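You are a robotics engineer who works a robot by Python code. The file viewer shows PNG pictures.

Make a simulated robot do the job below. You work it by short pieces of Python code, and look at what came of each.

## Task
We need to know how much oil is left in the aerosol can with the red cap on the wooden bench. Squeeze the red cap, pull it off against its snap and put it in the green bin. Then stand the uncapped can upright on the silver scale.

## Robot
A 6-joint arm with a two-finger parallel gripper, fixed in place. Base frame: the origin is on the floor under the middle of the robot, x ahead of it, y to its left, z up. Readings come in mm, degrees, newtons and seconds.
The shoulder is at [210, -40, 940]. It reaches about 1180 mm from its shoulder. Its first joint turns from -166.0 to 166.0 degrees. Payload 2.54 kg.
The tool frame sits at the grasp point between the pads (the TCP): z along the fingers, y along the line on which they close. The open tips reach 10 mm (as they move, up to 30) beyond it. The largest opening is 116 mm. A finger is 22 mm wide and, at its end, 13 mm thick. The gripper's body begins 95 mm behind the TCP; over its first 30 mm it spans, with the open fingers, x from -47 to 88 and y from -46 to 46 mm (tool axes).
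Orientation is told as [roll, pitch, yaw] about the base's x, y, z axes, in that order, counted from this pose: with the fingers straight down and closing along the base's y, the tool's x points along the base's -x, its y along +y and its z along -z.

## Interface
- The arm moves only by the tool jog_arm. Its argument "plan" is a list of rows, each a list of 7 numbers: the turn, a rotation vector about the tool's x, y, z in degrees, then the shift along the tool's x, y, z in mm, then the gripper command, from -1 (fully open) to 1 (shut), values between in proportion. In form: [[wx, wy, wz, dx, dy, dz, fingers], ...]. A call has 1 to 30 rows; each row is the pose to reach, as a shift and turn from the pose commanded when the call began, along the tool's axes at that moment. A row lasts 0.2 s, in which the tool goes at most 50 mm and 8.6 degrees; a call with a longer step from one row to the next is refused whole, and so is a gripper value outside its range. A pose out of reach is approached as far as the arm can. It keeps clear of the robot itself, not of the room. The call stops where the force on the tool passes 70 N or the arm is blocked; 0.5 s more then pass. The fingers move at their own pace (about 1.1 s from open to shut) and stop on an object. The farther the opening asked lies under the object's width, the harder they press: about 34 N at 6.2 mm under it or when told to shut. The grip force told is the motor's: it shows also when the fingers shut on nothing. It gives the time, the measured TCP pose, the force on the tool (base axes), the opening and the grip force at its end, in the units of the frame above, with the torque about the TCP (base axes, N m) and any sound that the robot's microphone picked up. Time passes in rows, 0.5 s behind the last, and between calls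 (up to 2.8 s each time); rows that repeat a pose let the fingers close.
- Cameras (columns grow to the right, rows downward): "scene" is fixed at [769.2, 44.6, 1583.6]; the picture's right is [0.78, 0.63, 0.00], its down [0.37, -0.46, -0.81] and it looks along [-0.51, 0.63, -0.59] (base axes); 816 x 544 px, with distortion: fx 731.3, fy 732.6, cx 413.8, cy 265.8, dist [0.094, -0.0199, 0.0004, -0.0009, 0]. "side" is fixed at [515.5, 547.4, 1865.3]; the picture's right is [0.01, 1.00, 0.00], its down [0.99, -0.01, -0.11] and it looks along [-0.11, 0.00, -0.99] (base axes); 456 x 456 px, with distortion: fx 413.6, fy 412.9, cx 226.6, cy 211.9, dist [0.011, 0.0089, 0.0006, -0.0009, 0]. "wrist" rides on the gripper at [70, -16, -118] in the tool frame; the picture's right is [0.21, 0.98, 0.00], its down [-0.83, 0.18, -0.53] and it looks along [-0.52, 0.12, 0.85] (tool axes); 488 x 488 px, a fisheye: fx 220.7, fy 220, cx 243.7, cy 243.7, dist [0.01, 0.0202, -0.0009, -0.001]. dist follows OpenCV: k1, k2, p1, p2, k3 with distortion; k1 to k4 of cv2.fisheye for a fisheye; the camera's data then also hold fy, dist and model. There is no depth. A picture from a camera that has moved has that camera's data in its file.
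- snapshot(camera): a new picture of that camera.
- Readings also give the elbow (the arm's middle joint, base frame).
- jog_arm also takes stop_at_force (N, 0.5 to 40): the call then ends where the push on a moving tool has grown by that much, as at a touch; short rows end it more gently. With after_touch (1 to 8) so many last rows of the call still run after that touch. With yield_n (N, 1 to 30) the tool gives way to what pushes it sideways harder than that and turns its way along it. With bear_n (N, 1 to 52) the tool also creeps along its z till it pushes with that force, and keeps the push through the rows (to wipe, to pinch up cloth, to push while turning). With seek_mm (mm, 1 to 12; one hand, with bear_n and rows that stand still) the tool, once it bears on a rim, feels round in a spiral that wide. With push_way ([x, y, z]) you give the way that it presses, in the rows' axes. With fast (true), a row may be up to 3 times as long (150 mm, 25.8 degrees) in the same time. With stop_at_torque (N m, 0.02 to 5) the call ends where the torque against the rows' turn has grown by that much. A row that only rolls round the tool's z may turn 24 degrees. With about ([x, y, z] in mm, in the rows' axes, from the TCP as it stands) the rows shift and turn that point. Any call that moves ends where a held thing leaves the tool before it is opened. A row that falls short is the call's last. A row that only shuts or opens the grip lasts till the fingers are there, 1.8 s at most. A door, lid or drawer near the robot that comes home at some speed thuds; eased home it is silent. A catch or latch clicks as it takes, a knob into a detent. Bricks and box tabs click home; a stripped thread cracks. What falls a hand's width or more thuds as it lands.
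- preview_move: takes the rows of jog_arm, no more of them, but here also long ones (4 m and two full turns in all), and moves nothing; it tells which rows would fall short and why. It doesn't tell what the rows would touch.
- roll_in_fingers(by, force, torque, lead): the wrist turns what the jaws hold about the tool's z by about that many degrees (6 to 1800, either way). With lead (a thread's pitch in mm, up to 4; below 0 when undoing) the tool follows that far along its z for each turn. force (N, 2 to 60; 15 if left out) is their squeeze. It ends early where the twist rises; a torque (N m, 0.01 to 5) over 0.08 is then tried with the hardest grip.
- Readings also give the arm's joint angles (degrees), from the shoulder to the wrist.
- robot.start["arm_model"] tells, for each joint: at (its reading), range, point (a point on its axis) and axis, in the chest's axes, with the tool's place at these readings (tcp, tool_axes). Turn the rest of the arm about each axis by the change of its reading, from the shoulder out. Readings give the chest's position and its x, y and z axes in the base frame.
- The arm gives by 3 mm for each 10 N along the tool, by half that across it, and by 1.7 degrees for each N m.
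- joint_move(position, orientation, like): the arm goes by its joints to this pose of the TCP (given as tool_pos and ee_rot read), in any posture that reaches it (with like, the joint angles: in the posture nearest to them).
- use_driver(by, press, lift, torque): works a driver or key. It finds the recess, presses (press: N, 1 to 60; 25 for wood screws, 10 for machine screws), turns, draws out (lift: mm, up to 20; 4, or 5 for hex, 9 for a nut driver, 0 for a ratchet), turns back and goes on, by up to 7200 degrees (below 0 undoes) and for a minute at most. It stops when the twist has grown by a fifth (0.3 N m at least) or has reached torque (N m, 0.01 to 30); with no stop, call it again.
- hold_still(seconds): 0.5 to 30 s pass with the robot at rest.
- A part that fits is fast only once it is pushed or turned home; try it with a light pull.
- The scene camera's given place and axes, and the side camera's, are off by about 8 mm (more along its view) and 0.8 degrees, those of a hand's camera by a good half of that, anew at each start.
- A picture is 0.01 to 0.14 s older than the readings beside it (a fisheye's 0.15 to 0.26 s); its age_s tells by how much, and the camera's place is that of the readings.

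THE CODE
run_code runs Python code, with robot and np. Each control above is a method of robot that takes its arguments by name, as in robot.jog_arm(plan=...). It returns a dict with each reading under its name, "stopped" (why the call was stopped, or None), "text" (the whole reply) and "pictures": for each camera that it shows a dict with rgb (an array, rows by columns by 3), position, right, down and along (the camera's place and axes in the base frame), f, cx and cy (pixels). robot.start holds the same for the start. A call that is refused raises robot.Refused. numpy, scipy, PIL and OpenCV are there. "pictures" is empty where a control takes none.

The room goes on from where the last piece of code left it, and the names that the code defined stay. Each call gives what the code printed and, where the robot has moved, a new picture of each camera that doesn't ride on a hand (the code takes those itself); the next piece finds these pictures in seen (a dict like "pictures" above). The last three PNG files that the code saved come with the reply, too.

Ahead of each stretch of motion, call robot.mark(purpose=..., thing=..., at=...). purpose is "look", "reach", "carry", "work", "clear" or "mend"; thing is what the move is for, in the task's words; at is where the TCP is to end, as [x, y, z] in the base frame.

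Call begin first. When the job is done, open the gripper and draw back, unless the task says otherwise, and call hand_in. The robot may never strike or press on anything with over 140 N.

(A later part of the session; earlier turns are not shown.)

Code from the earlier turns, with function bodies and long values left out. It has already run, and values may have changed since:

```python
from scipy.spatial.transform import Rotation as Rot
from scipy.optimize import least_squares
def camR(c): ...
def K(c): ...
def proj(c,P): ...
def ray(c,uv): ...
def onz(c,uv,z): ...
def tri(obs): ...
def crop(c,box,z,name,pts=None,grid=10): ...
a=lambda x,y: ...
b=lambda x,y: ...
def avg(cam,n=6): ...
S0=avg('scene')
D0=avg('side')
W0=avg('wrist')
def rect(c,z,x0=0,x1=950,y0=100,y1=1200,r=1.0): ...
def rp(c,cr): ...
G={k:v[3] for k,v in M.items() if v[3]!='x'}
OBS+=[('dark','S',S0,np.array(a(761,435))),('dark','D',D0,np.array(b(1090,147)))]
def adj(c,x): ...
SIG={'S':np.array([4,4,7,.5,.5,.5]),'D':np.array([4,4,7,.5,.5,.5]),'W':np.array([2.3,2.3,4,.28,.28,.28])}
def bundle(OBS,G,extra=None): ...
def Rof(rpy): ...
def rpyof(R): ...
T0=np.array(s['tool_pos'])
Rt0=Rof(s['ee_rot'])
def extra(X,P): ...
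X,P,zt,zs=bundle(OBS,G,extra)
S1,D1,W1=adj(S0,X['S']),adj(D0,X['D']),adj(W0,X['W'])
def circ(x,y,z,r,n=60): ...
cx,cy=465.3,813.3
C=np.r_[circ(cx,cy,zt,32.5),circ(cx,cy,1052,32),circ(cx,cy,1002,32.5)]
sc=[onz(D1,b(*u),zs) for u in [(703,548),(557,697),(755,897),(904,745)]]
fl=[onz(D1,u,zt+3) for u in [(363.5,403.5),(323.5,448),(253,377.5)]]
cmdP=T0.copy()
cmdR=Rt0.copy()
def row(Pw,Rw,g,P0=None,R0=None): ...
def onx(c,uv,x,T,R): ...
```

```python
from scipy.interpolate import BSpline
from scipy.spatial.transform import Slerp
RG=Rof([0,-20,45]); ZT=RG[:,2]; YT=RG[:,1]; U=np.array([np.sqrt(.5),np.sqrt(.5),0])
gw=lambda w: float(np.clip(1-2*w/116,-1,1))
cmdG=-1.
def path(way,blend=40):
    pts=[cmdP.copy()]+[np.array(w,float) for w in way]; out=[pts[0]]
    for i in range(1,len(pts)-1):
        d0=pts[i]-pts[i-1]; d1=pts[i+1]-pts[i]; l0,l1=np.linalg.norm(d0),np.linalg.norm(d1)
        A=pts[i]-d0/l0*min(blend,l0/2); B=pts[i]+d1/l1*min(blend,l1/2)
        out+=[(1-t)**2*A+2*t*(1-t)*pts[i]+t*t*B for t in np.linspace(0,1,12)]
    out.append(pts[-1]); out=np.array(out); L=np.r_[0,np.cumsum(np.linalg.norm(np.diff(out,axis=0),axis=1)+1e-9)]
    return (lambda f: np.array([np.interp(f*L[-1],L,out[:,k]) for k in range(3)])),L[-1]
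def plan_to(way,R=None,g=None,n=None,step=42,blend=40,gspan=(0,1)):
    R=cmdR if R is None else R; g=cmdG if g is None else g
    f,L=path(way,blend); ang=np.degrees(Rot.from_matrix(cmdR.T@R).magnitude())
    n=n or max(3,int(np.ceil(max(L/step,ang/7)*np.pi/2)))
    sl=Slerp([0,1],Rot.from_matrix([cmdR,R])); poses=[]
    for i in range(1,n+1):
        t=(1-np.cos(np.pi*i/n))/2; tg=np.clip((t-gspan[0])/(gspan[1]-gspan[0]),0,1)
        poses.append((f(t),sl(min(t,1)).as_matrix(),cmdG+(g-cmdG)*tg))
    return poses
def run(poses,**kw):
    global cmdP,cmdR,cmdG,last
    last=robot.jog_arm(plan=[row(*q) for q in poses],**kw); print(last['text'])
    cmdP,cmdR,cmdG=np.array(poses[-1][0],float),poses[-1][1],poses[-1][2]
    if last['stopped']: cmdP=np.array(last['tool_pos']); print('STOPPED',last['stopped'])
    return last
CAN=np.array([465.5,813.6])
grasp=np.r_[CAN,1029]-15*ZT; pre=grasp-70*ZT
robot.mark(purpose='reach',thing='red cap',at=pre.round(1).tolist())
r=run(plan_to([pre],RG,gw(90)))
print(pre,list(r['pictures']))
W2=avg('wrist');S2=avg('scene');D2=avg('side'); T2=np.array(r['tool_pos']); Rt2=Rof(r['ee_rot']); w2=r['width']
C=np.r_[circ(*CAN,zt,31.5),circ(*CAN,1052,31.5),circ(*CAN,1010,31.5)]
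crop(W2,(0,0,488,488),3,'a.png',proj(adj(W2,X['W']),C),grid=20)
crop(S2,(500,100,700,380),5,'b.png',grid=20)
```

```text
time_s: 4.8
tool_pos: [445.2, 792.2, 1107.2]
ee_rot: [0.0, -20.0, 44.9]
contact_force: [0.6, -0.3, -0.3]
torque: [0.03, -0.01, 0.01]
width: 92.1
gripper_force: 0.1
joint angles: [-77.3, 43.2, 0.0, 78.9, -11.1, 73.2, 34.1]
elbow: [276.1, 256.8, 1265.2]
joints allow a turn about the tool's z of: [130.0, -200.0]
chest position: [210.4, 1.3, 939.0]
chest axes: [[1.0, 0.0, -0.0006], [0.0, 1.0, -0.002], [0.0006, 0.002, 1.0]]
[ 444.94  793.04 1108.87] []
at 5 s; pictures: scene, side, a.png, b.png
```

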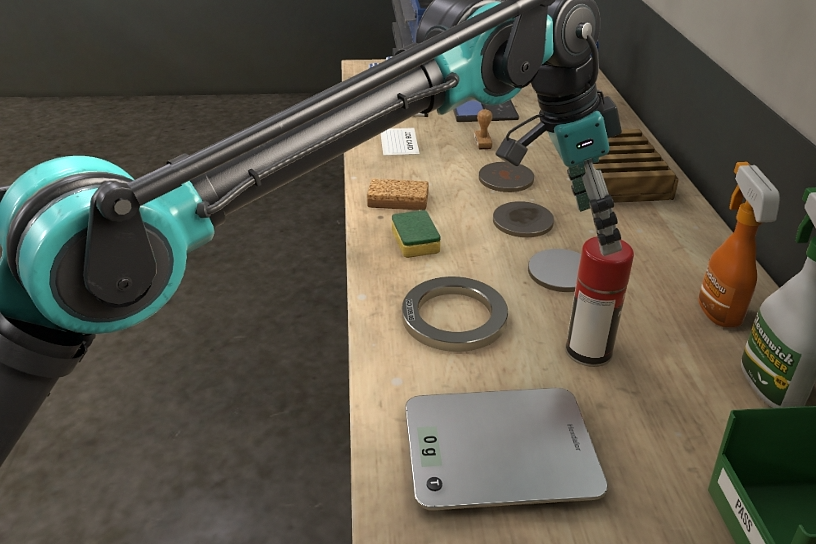

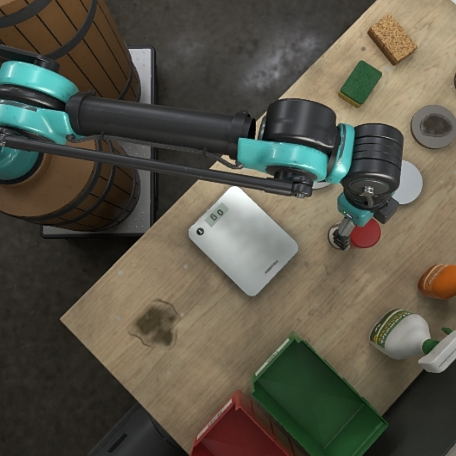

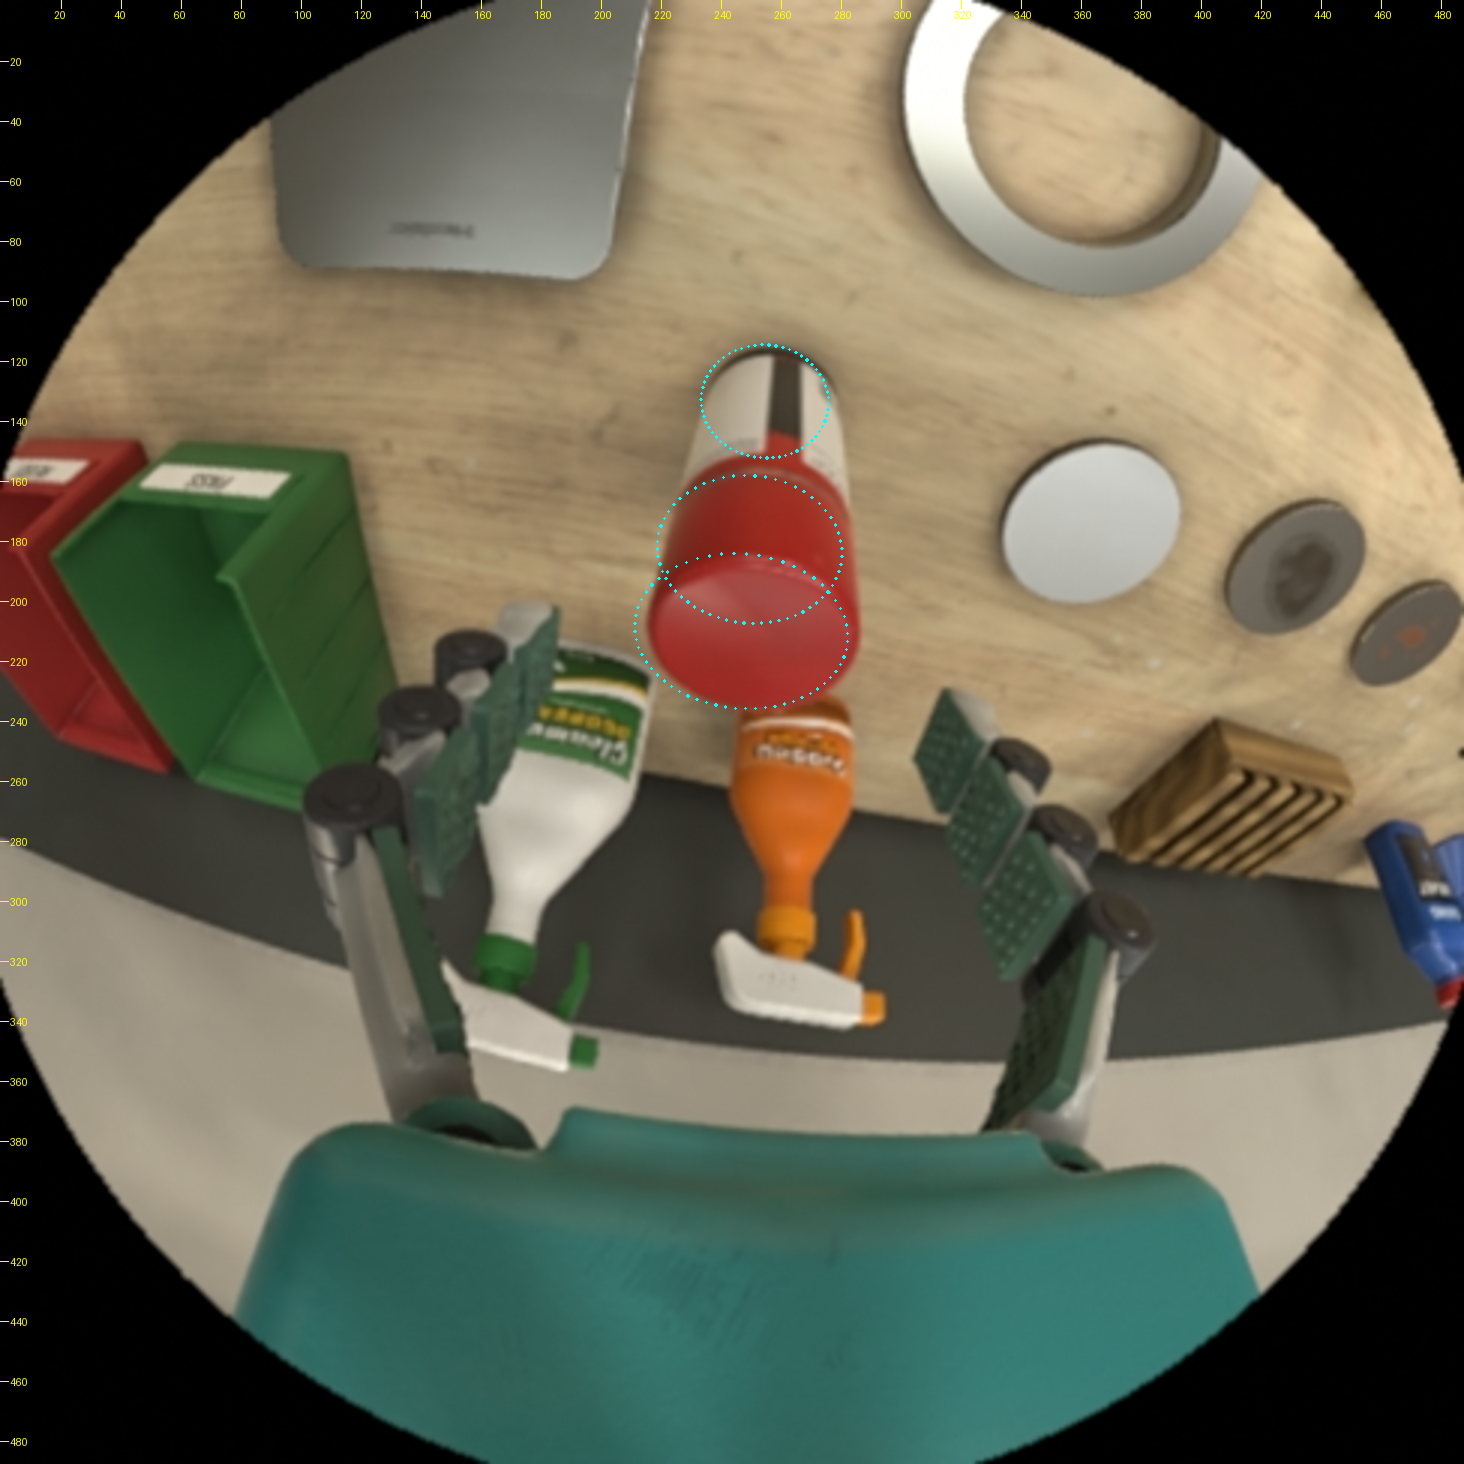

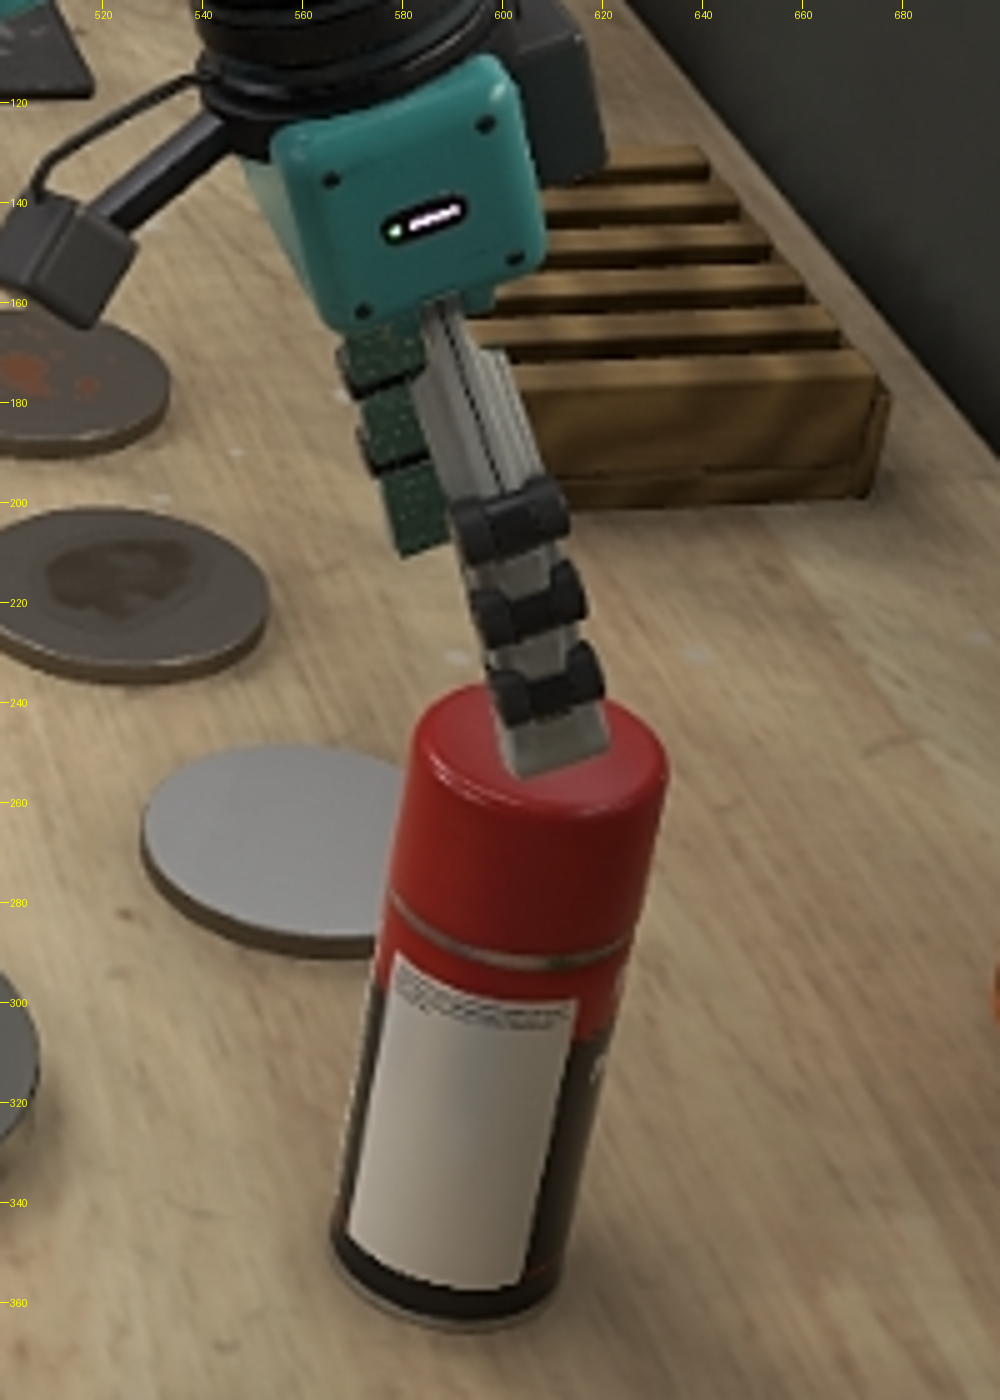

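```python
OBS2=OBS+[('cap','W',W2,np.array([250.3,211.8])),('logo','W',W2,np.array([143.5,76])),('d1','W',W2,np.array([364.5,174.5])),('d2','W',W2,np.array([432.3,189]))]
G2=dict(G); G2['s9']='t'; OBS2+=[('s9','W',W2,np.array([369.7,136.3])),('s9','S',S0,np.array([524.5,282.2])),('s9','D',D0,np.array(b(1114,513)))]
G2['s10']='t'; OBS2+=[('s10','W',W2,np.array([384.3,220.5])),('s10','S',S0,np.array([638.8,230.6]))]
scr=[('S',S0,T0,Rt0,(1,-1,0),(65.5,281)),('S',S0,T0,Rt0,(-1,-1,0),(98.3,305)),('S',S0,T0,Rt0,(1,-1,1),(80.3,326.7)),('S',S0,T0,Rt0,(-1,-1,1),(112.3,351.5)),
('S',S0,T2,Rt2,(1,-1,0),(565.7,135.4)),('S',S0,T2,Rt2,(-1,-1,0),(596.7,124.2)),('S',S0,T2,Rt2,(1,-1,1),(572.1,161.9)),('S',S0,T2,Rt2,(-1,-1,1),(602.5,151.2)),
('D',D0,T0,Rt0,(1,1,0),(17.6,176.9)),('D',D0,T0,Rt0,(-1,1,0),(16.6,202.3)),('D',D0,T0,Rt0,(1,1,1),(30,181.5)),('D',D0,T0,Rt0,(-1,1,1),(28.8,205.5))]
def bundle2(OBS,G):
    names=list(G); x0=np.r_[np.zeros(18),878,898,15,46,-135,-105,np.concatenate([tri([(c,u) for k,n,c,u in OBS if k==m])[0] for m in names])]
    def sres(x,X): return [(proj(adj(c,X[n]),T+R@np.array([sg[0]*x[20],sg[1]*x[21],x[22+sg[2]]]))[0]-u) for n,c,T,R,sg,u in scr]
    def res(x):
        X={n:x[6*i:6*i+6] for i,n in enumerate('SDW')}; P=dict(zip(names,x[24:].reshape(-1,3)))
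        r=[X[n]/SIG[n] for n in 'SDW']
        for k,n,c,u in OBS: r.append((proj(adj(c,X[n]),P[k])[0]-u)/.6)
        for k in names:
            if G[k]=='t': r.append([(P[k][2]-x[18])/.3])
            if G[k]=='s': r.append([(P[k][2]-x[19])/.3])
        r.append(extra(X,P)); r+=[e/1.2 for e in sres(x,X)]
        return np.concatenate(r)
    o=least_squares(res,x0,loss='soft_l1',f_scale=2); x=o.x
    sd=np.sqrt(np.diag(np.linalg.inv(o.jac.T@o.jac)))
    X={n:x[6*i:6*i+6] for i,n in enumerate('SDW')}; P=dict(zip(names,x[24:].reshape(-1,3)))
    print(X,'table',x[18],sd[18],'scale',x[19],'screws',x[20:24],'cost',o.cost)
    print(np.array(sres(x,X)).round(1).tolist(),extra(X,P)*1.5)
    for m,sdd in zip(names,sd[24:].reshape(-1,3)): print(m,P[m],sdd,[np.round(proj(adj(c,X[n]),P[k])[0]-u,1).tolist() for k,n,c,u in OBS if k==m])
    return X,P,x[18],x[19]
X,P,zt,zs=bundle2(OBS2,G2)
S1,D1=adj(S0,X['S']),adj(D0,X['D']); Wa=adj(W2,X['W'])
CAN=P['cap'][:2]; ztop=P['cap'][2]
C=np.r_[circ(*CAN,zt,31.5),circ(*CAN,ztop-1.5,31.5),circ(*CAN,ztop-43.5,31.5)]
crop(Wa,(160,100,350,280),6,'a.png',proj(Wa,C)); crop(S1,(545,225,655,375),8,'b.png',proj(S1,C)); crop(Wa,(0,130,150,290),7,'c.png')
for u,xx in [((185.7,202),11),((184,227),-11),((315,229),11),((303.7,252),-11)]: print(onx(Wa,u,xx,T2,Rt2))
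print(onx(S1,(580,211),11,T2,Rt2))
```

```text
{'S': array([ 2.97, -2.02,  7.76, -0.27,  0.54,  1.06]), 'D': array([ 2.72, -7.63,  4.1 ,  0.28,  0.43, -0.26]), 'W': array([-3.47, -2.68, -0.61, -0.14,  0.33,  0.34])} table 875.694047499489 1.7647351218388565 scale 896.1745833738478 screws [  16.85   42.13 -141.31 -107.4 ] cost 157.37499958225968
[[-0.6, 0.1], [0.2, -0.1], [-0.0, 0.1], [0.4, -0.2], [0.1, 0.2], [-0.2, 0.4], [0.1, -0.1], [-0.3, 0.1], [-0.1, -0.3], [-0.2, -0.4], [-0.1, -0.2], [0.2, -0.4]] [ 0.02  0.56 -1.09 -0.24  1.23 -0.94 -0.68 -0.39 -0.39  0.48  0.16 -0.38
  0.69  0.93]
s1 [295.86 591.5  875.74] [1.12 1.24 1.77] [[0.3, 0.2], [0.2, -0.3], [-0.2, -0.4]]
s2 [132.24 695.84 875.71] [1.38 1.49 1.78] [[-0.2, 0.1], [0.3, -0.2], [-0.2, 0.2]]
s3 [529.39 444.5  875.72] [1.52 1.34 1.78] [[0.3, 0.1], [-0.3, -0.2]]
s4 [541.72 290.27 875.69] [1.61 1.2  1.79] [[-0.1, 0.1], [0.1, -0.0]]
s5 [646.82 286.44 875.7 ] [1.9  1.29 1.79] [[-0.0, 0.1], [0.1, -0.1]]
s6 [641.42 435.36 875.7 ] [1.79 1.38 1.78] [[-0.0, 0.1], [0.1, -0.2]]
cor [646.62 150.76 875.7 ] [2.01 1.44 1.79] [[-0.2, 0.1], [0.2, -0.1]]
T [447.79 480.31 898.06] [1.04 1.11 1.94] [[-0.0, 0.2], [-0.1, -0.1], [0.4, 0.1]]
zero [403.5  528.75 896.19] [1.01 0.97 1.29] [[-0.2, 0.2], [0.3, 0.1], [0.1, 0.0]]
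g [415.37 512.46 896.19] [1.01 0.96 1.29] [[-0.3, 0.2], [0.4, -0.1], [0.1, 0.3]]
logo [532.44 644.86 896.14] [0.92 1.02 1.25] [[0.2, -0.2], [0.1, 0.0], [-0.1, -0.1], [-0.1, -0.2]]
ring [271.94 750.48 894.21] [1.31 1.83 2.3 ] [[0.0, -0.1], [-0.0, 0.2], [0.0, -0.2]]
rlab [224.32 704.13 894.12] [1.38 1.77 2.39] [[-0.1, -0.4], [0.1, 0.2], [-0.7, -0.0]]
d1 [334.54 953.79 887.14] [1.11 2.44 2.64] [[1.0, 0.0], [-0.7, -0.2], [0.6, -0.8], [0.1, -0.0]]
d2 [ 201.17 1046.77  885.42] [1.92 3.19 3.23] [[-0.2, 0.4], [-0.1, 0.1], [0.2, 0.6]]
sp1 [ 39.92 872.7  907.53] [2.36 2.56 3.21] [[-0.1, -0.0], [0.1, 0.2]]
sp2 [ 75.15 920.86 908.25] [2.34 2.74 3.23] [[0.4, 0.1], [-0.3, -0.4]]
cap [ 461.95  813.73 1051.46] [0.72 1.1  1.26] [[0.2, -0.1], [0.0, 0.1], [0.3, -0.2], [-0.1, -0.2]]
dark [ -3.2  889.24 875.68] [1.81 1.93 1.79] [[-0.1, -0.3], [-0.1, 0.2]]
s9 [305.63 893.98 875.69] [1.   1.55 1.78] [[0.2, -0.4], [0.6, -0.1], [-0.1, -0.1]]
s10 [ 371.37 1151.72  875.62] [2.88 3.79 1.79] [[-20.9, 20.9], [-2.2, -0.3]]
[ 11.   -45.14  16.03]
[-11.   -45.56  20.91]
[11.   45.78 15.71]
[-11.    45.86  18.36]
[11.   39.2  16.94]
at 5 s; pictures: a.png, b.png, c.png
```

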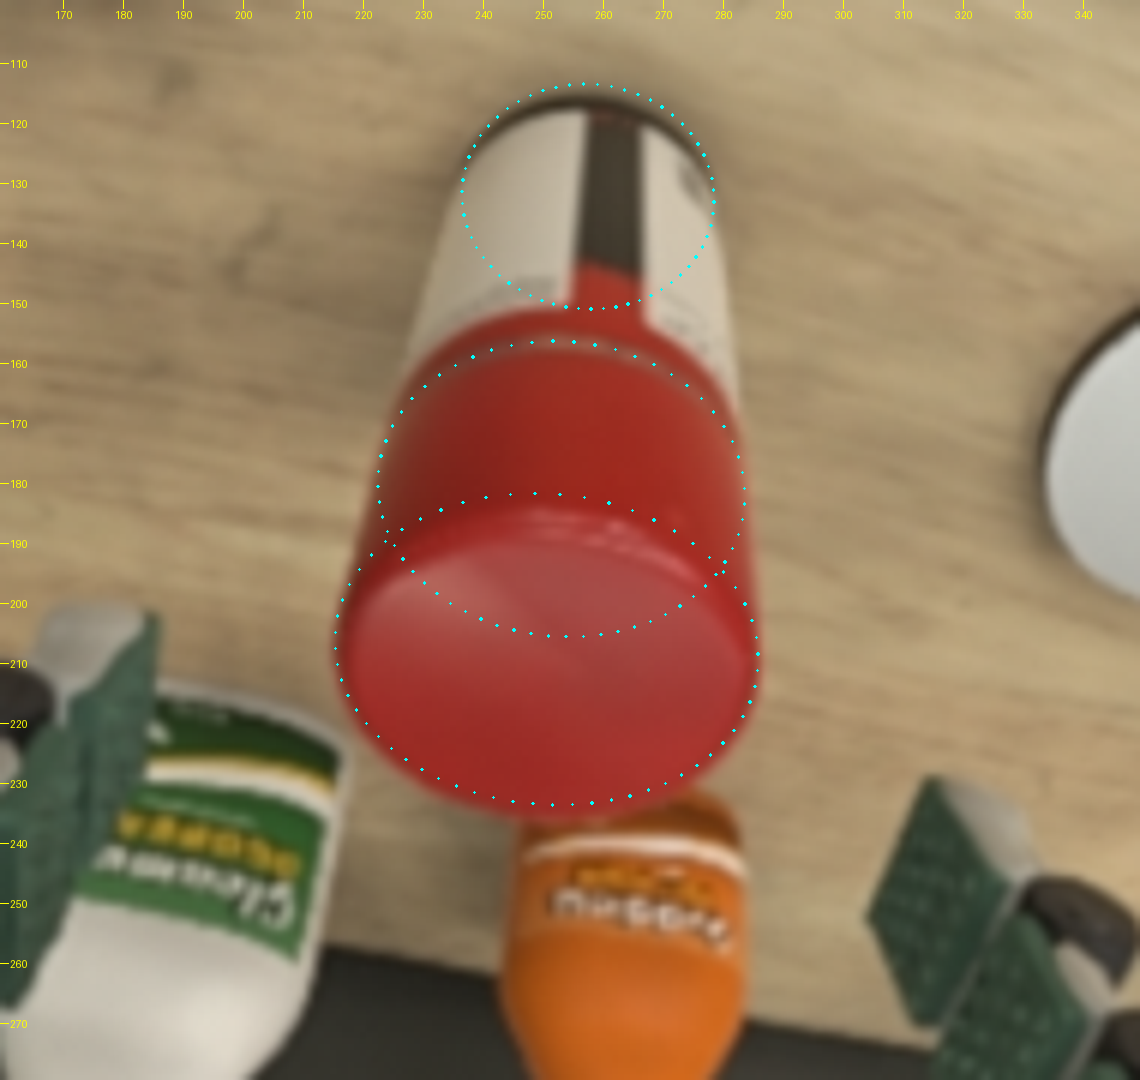

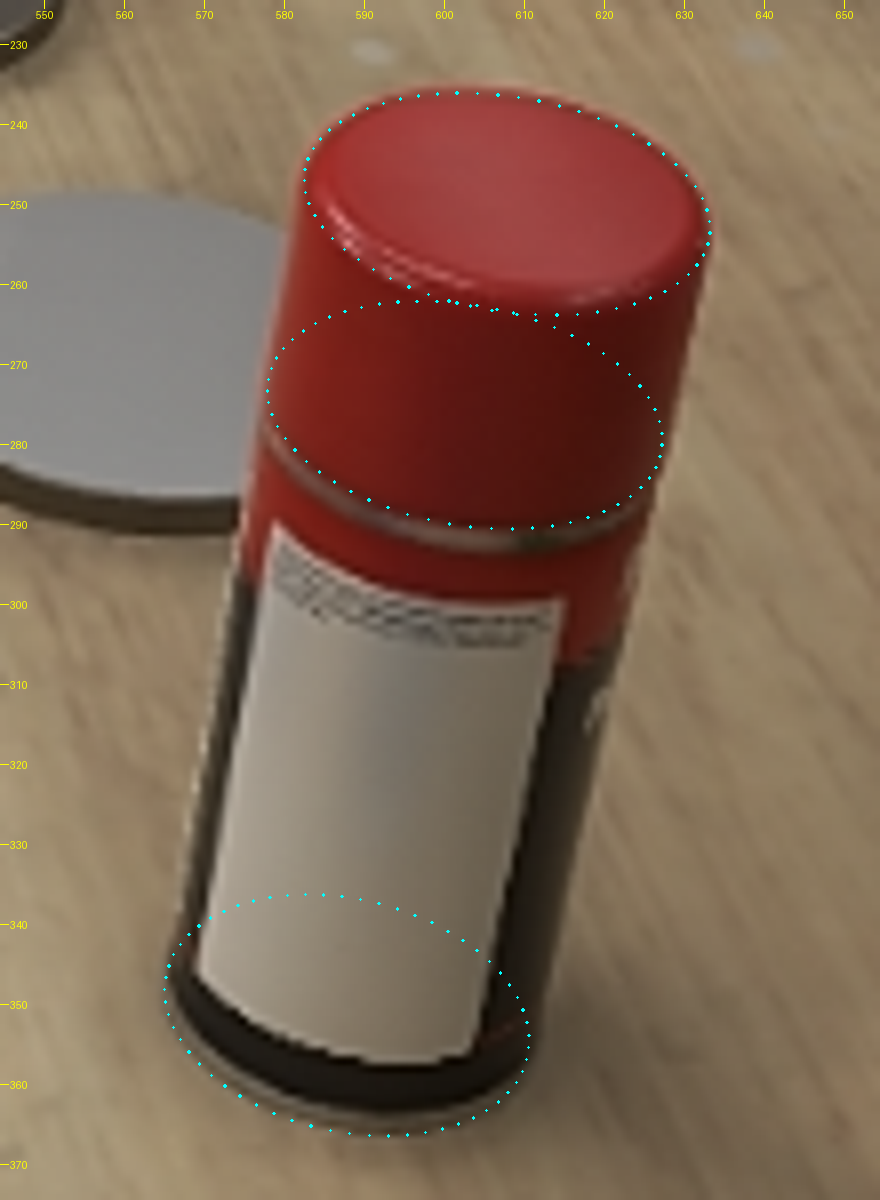

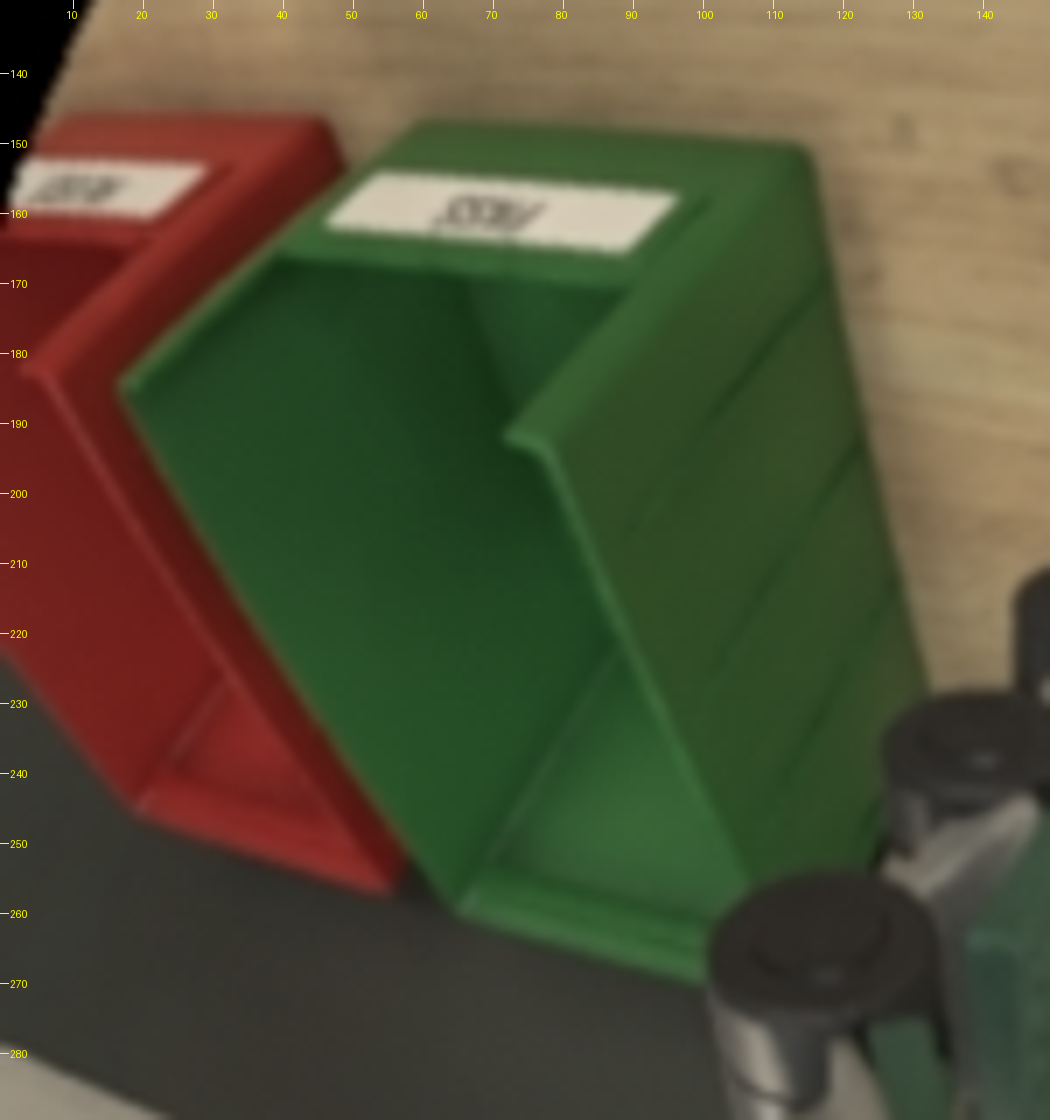

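```python
import io,contextlib
del G2['s10']; OBS2=[o for o in OBS2 if o[0]!='s10']
with contextlib.redirect_stdout(io.StringIO()): X,P,zt,zs=bundle2(OBS2,G2)
S1,D1=adj(S0,X['S']),adj(D0,X['D']); Wa=adj(W2,X['W'])
CAN=P['cap'][:2]+.3; ztop=P['cap'][2]; print(CAN,ztop,zt,zs)
assert np.linalg.norm(P['cap']-[462,813.7,1051.5])<3
off=np.array(last['tool_pos'])-cmdP
grasp=np.r_[CAN,ztop-11.5]-12*np.sin(np.radians(20))*U
robot.mark(purpose='reach',thing='red cap',at=grasp.round(1).tolist())
r=run(plan_to([grasp-off],n=6,g=gw(80)))
W3=avg('wrist');S3=avg('scene'); T3=np.array(r['tool_pos']); Rt3=Rof(r['ee_rot'])
C=np.r_[circ(*CAN,ztop-1.5,31.5),circ(*CAN,ztop-43.5,31.5)]
crop(W3,(90,130,400,420),4,'a.png',proj(adj(W3,X['W']),C),grid=20)
crop(S3,(520,170,680,380),6,'b.png',grid=20)
```

```text
[462.38 814.4 ] 1051.2009983903185 876.6920004344051 896.0250284833135
time_s: 7.3
tool_pos: [458.6, 811.9, 1041.5]
ee_rot: [-0.2, -19.9, 44.9]
contact_force: [0.2, -0.5, -0.2]
torque: [0.0, 0.0, 0.0]
width: 80.9
gripper_force: 0.1
joint angles: [-76.6, 45.8, 0.0, 86.5, -10.9, 73.1, 33.3]
elbow: [282.7, 271.8, 1248.1]
joints allow a turn about the tool's z of: [140.0, -200.0]
chest position: [210.4, 1.4, 939.0]
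chest axes: [[1.0, 0.0, -0.0006], [0.0, 1.0, -0.0021], [0.0006, 0.0021, 1.0]]
at 7 s; pictures: scene, side, a.png, b.png
```

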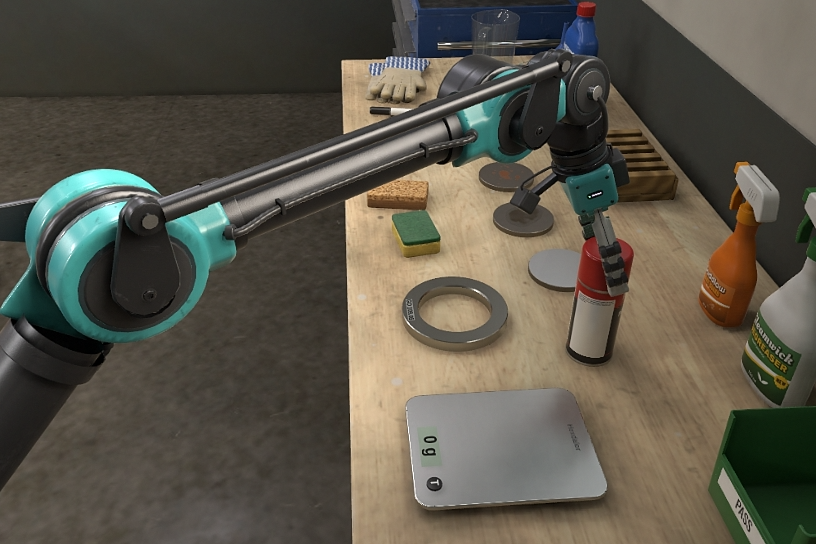

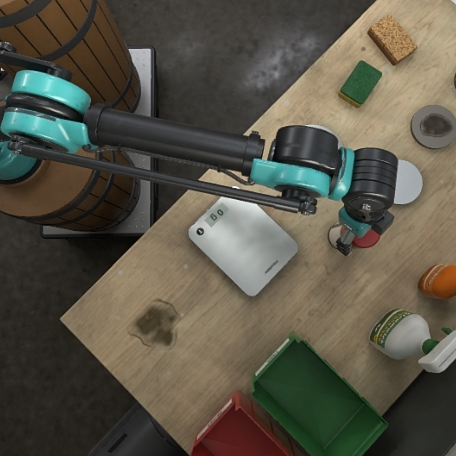

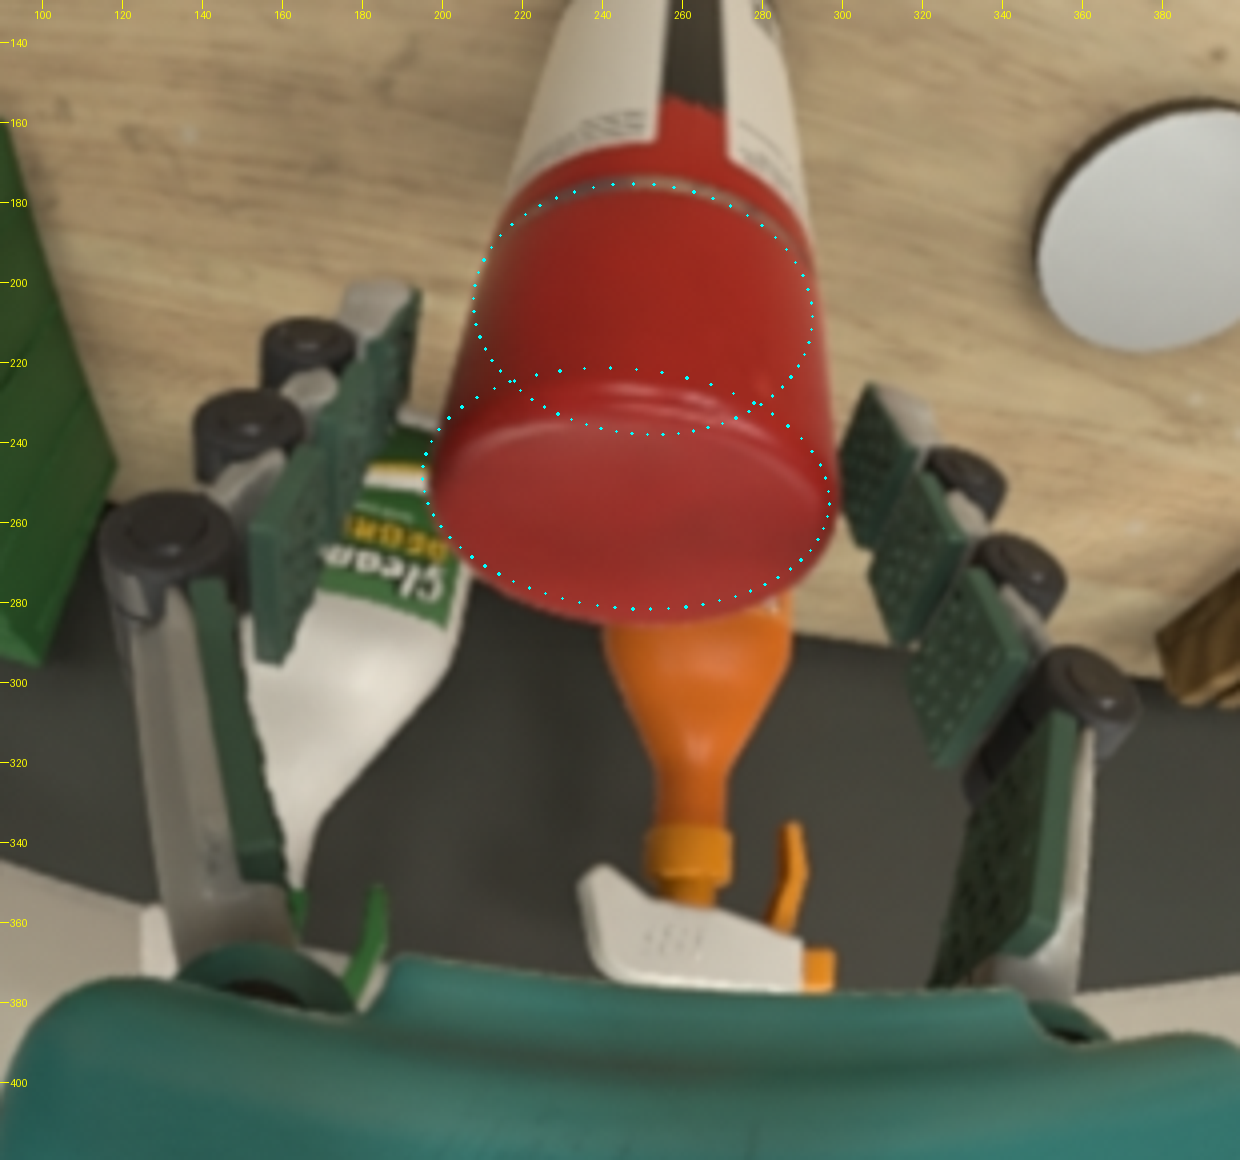

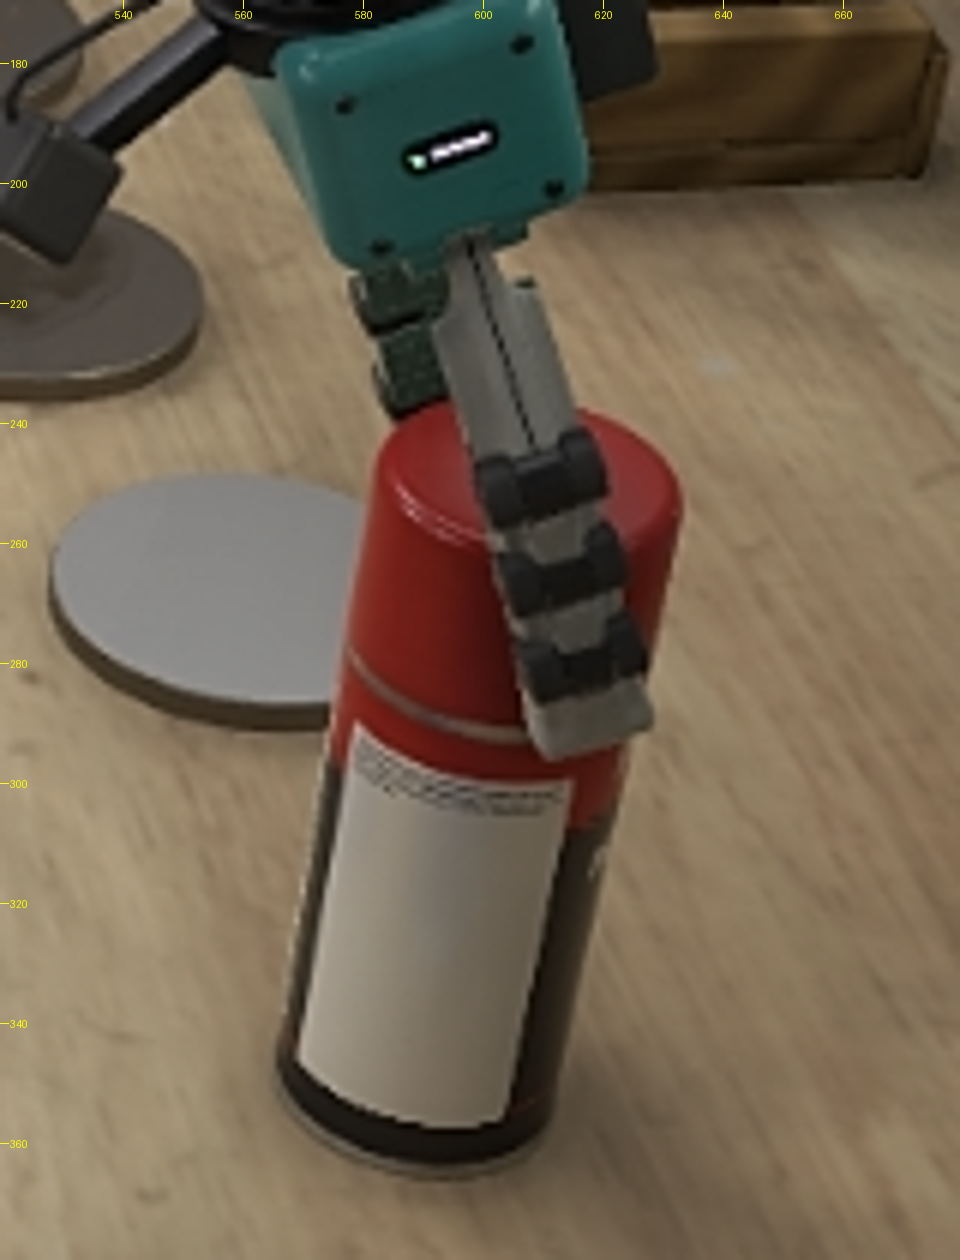

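```python
robot.mark(purpose='work',thing='red cap',at=list(last['tool_pos']))
r=run([(cmdP,cmdR,1.)])
W4=avg('wrist');S4=avg('scene'); T4=np.array(r['tool_pos']); Rt4=Rof(r['ee_rot'])
crop(W4,(90,130,400,420),4,'a.png',proj(adj(W4,X['W']),C),grid=20)
crop(S4,(520,170,680,380),6,'b.png',grid=20)
```

```text
time_s: 8.6
tool_pos: [458.7, 812.2, 1042.0]
ee_rot: [-0.1, -19.8, 44.9]
contact_force: [0.5, -0.4, 2.4]
mean force: [0.14, -0.14, 0.8]
torque: [-0.02, -0.01, -0.03]
width: 65.6
gripper_force: 33.8
joint angles: [-76.5, 46.0, 0.0, 86.3, -10.7, 73.1, 33.3]
elbow: [286.8, 271.8, 1248.6]
joints allow a turn about the tool's z of: [140.0, -200.0]
chest position: [210.4, 1.2, 939.0]
chest axes: [[1.0, 0.0, -0.0006], [0.0, 1.0, -0.0019], [0.0006, 0.0019, 1.0]]
at 9 s; pictures: scene, side, a.png, b.png
```

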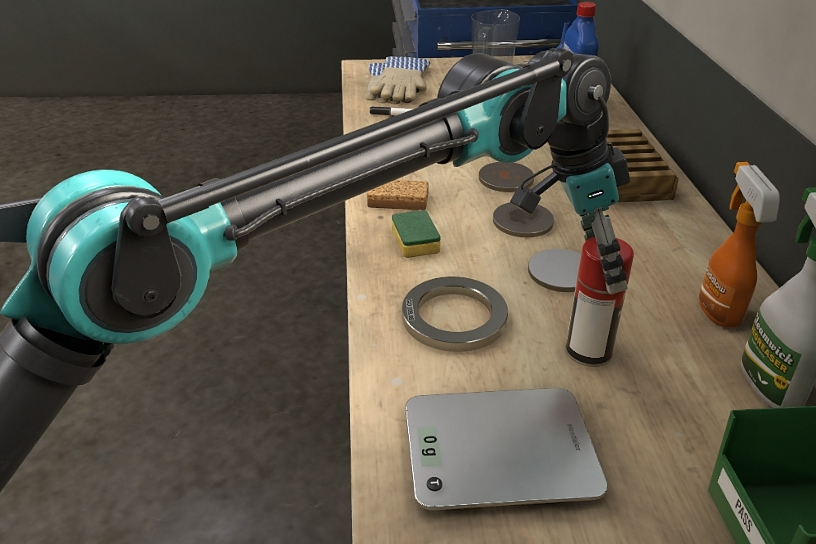

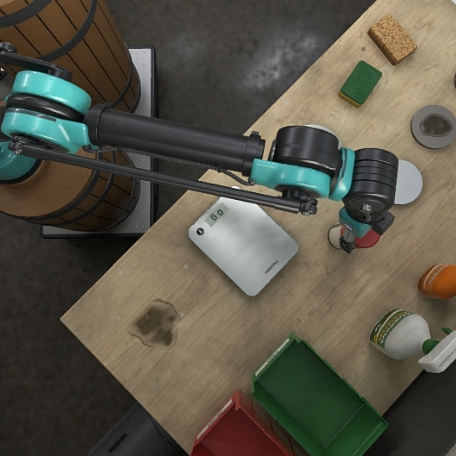

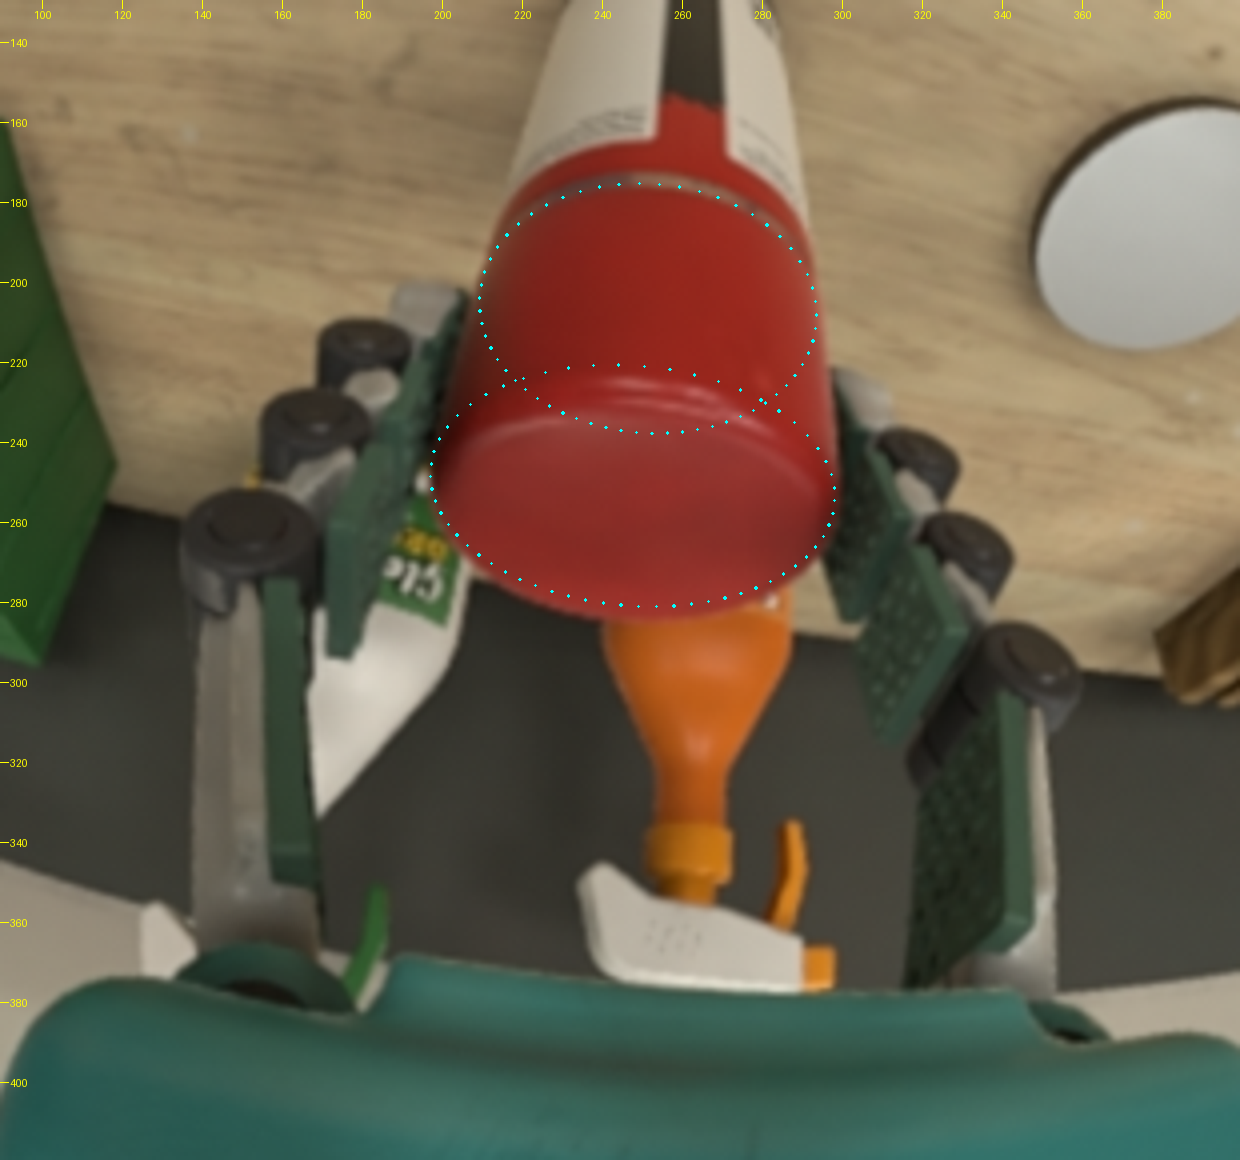

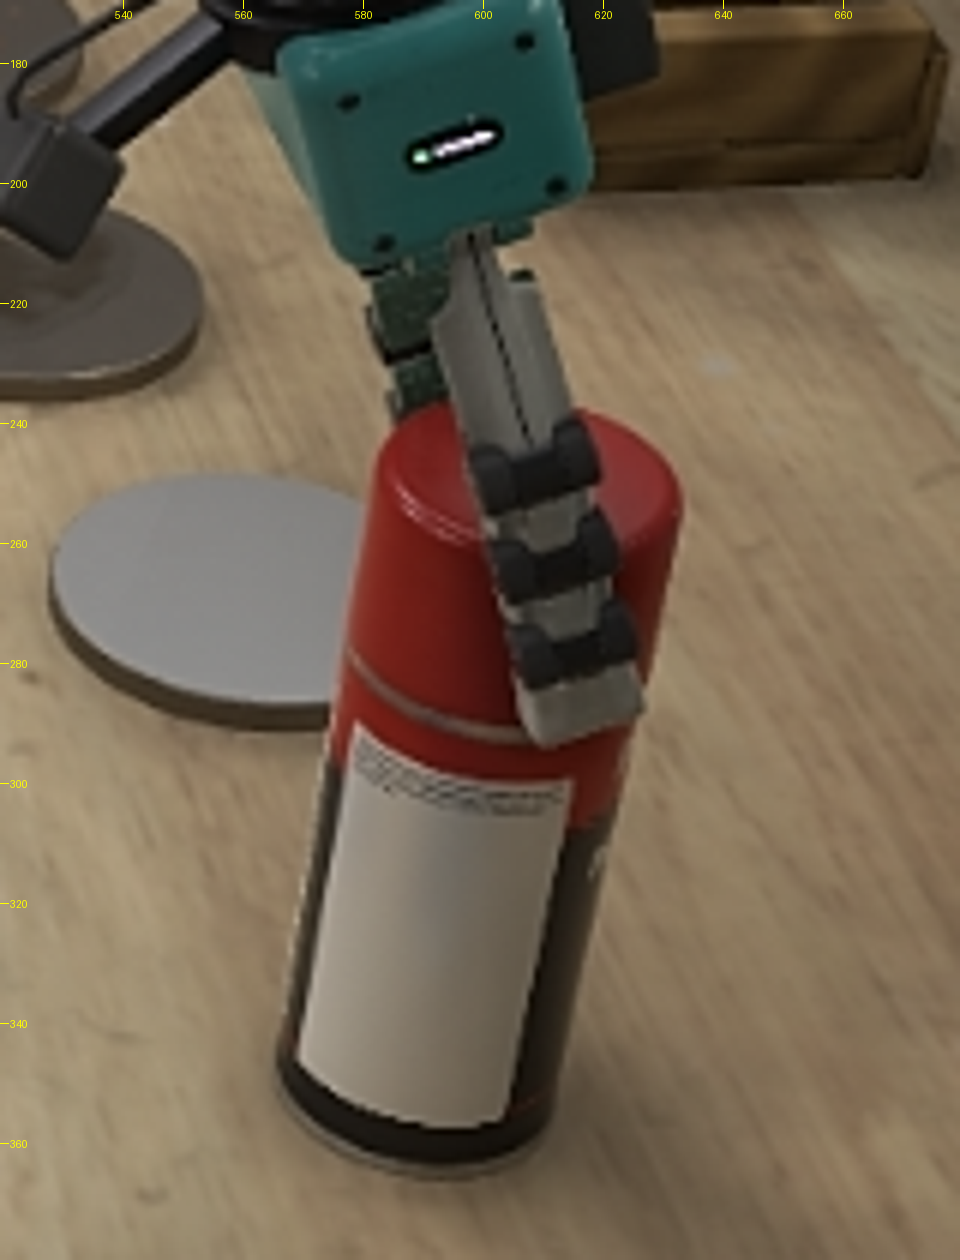

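```python
robot.mark(purpose='work',thing='red cap',at=(T4+[0,0,12]).round(1).tolist())
r=run(plan_to([cmdP+[0,0,12]],n=6))
W5=avg('wrist');S5=avg('scene'); T5=np.array(r['tool_pos']); Rt5=Rof(r['ee_rot'])
crop(W5,(90,100,400,390),4,'a.png',proj(adj(W5,X['W']),C),grid=20)
crop(S5,(520,170,680,380),6,'b.png',grid=20)
```

```text
time_s: 10.3
tool_pos: [459.7, 812.4, 1054.9]
ee_rot: [0.1, -19.8, 44.9]
contact_force: [0.1, -0.3, -3.9]
torque: [-0.03, 0.0, -0.01]
width: 65.6
gripper_force: 33.7
joint angles: [-76.5, 46.2, 0.0, 84.3, -10.7, 73.2, 33.2]
elbow: [287.1, 273.0, 1247.1]
joints allow a turn about the tool's z of: [140.0, -200.0]
chest position: [210.4, 1.6, 939.0]
chest axes: [[1.0, 0.0, -0.0007], [0.0, 1.0, -0.0023], [0.0007, 0.0023, 1.0]]
at 10 s; pictures: scene, side, a.png, b.png
```

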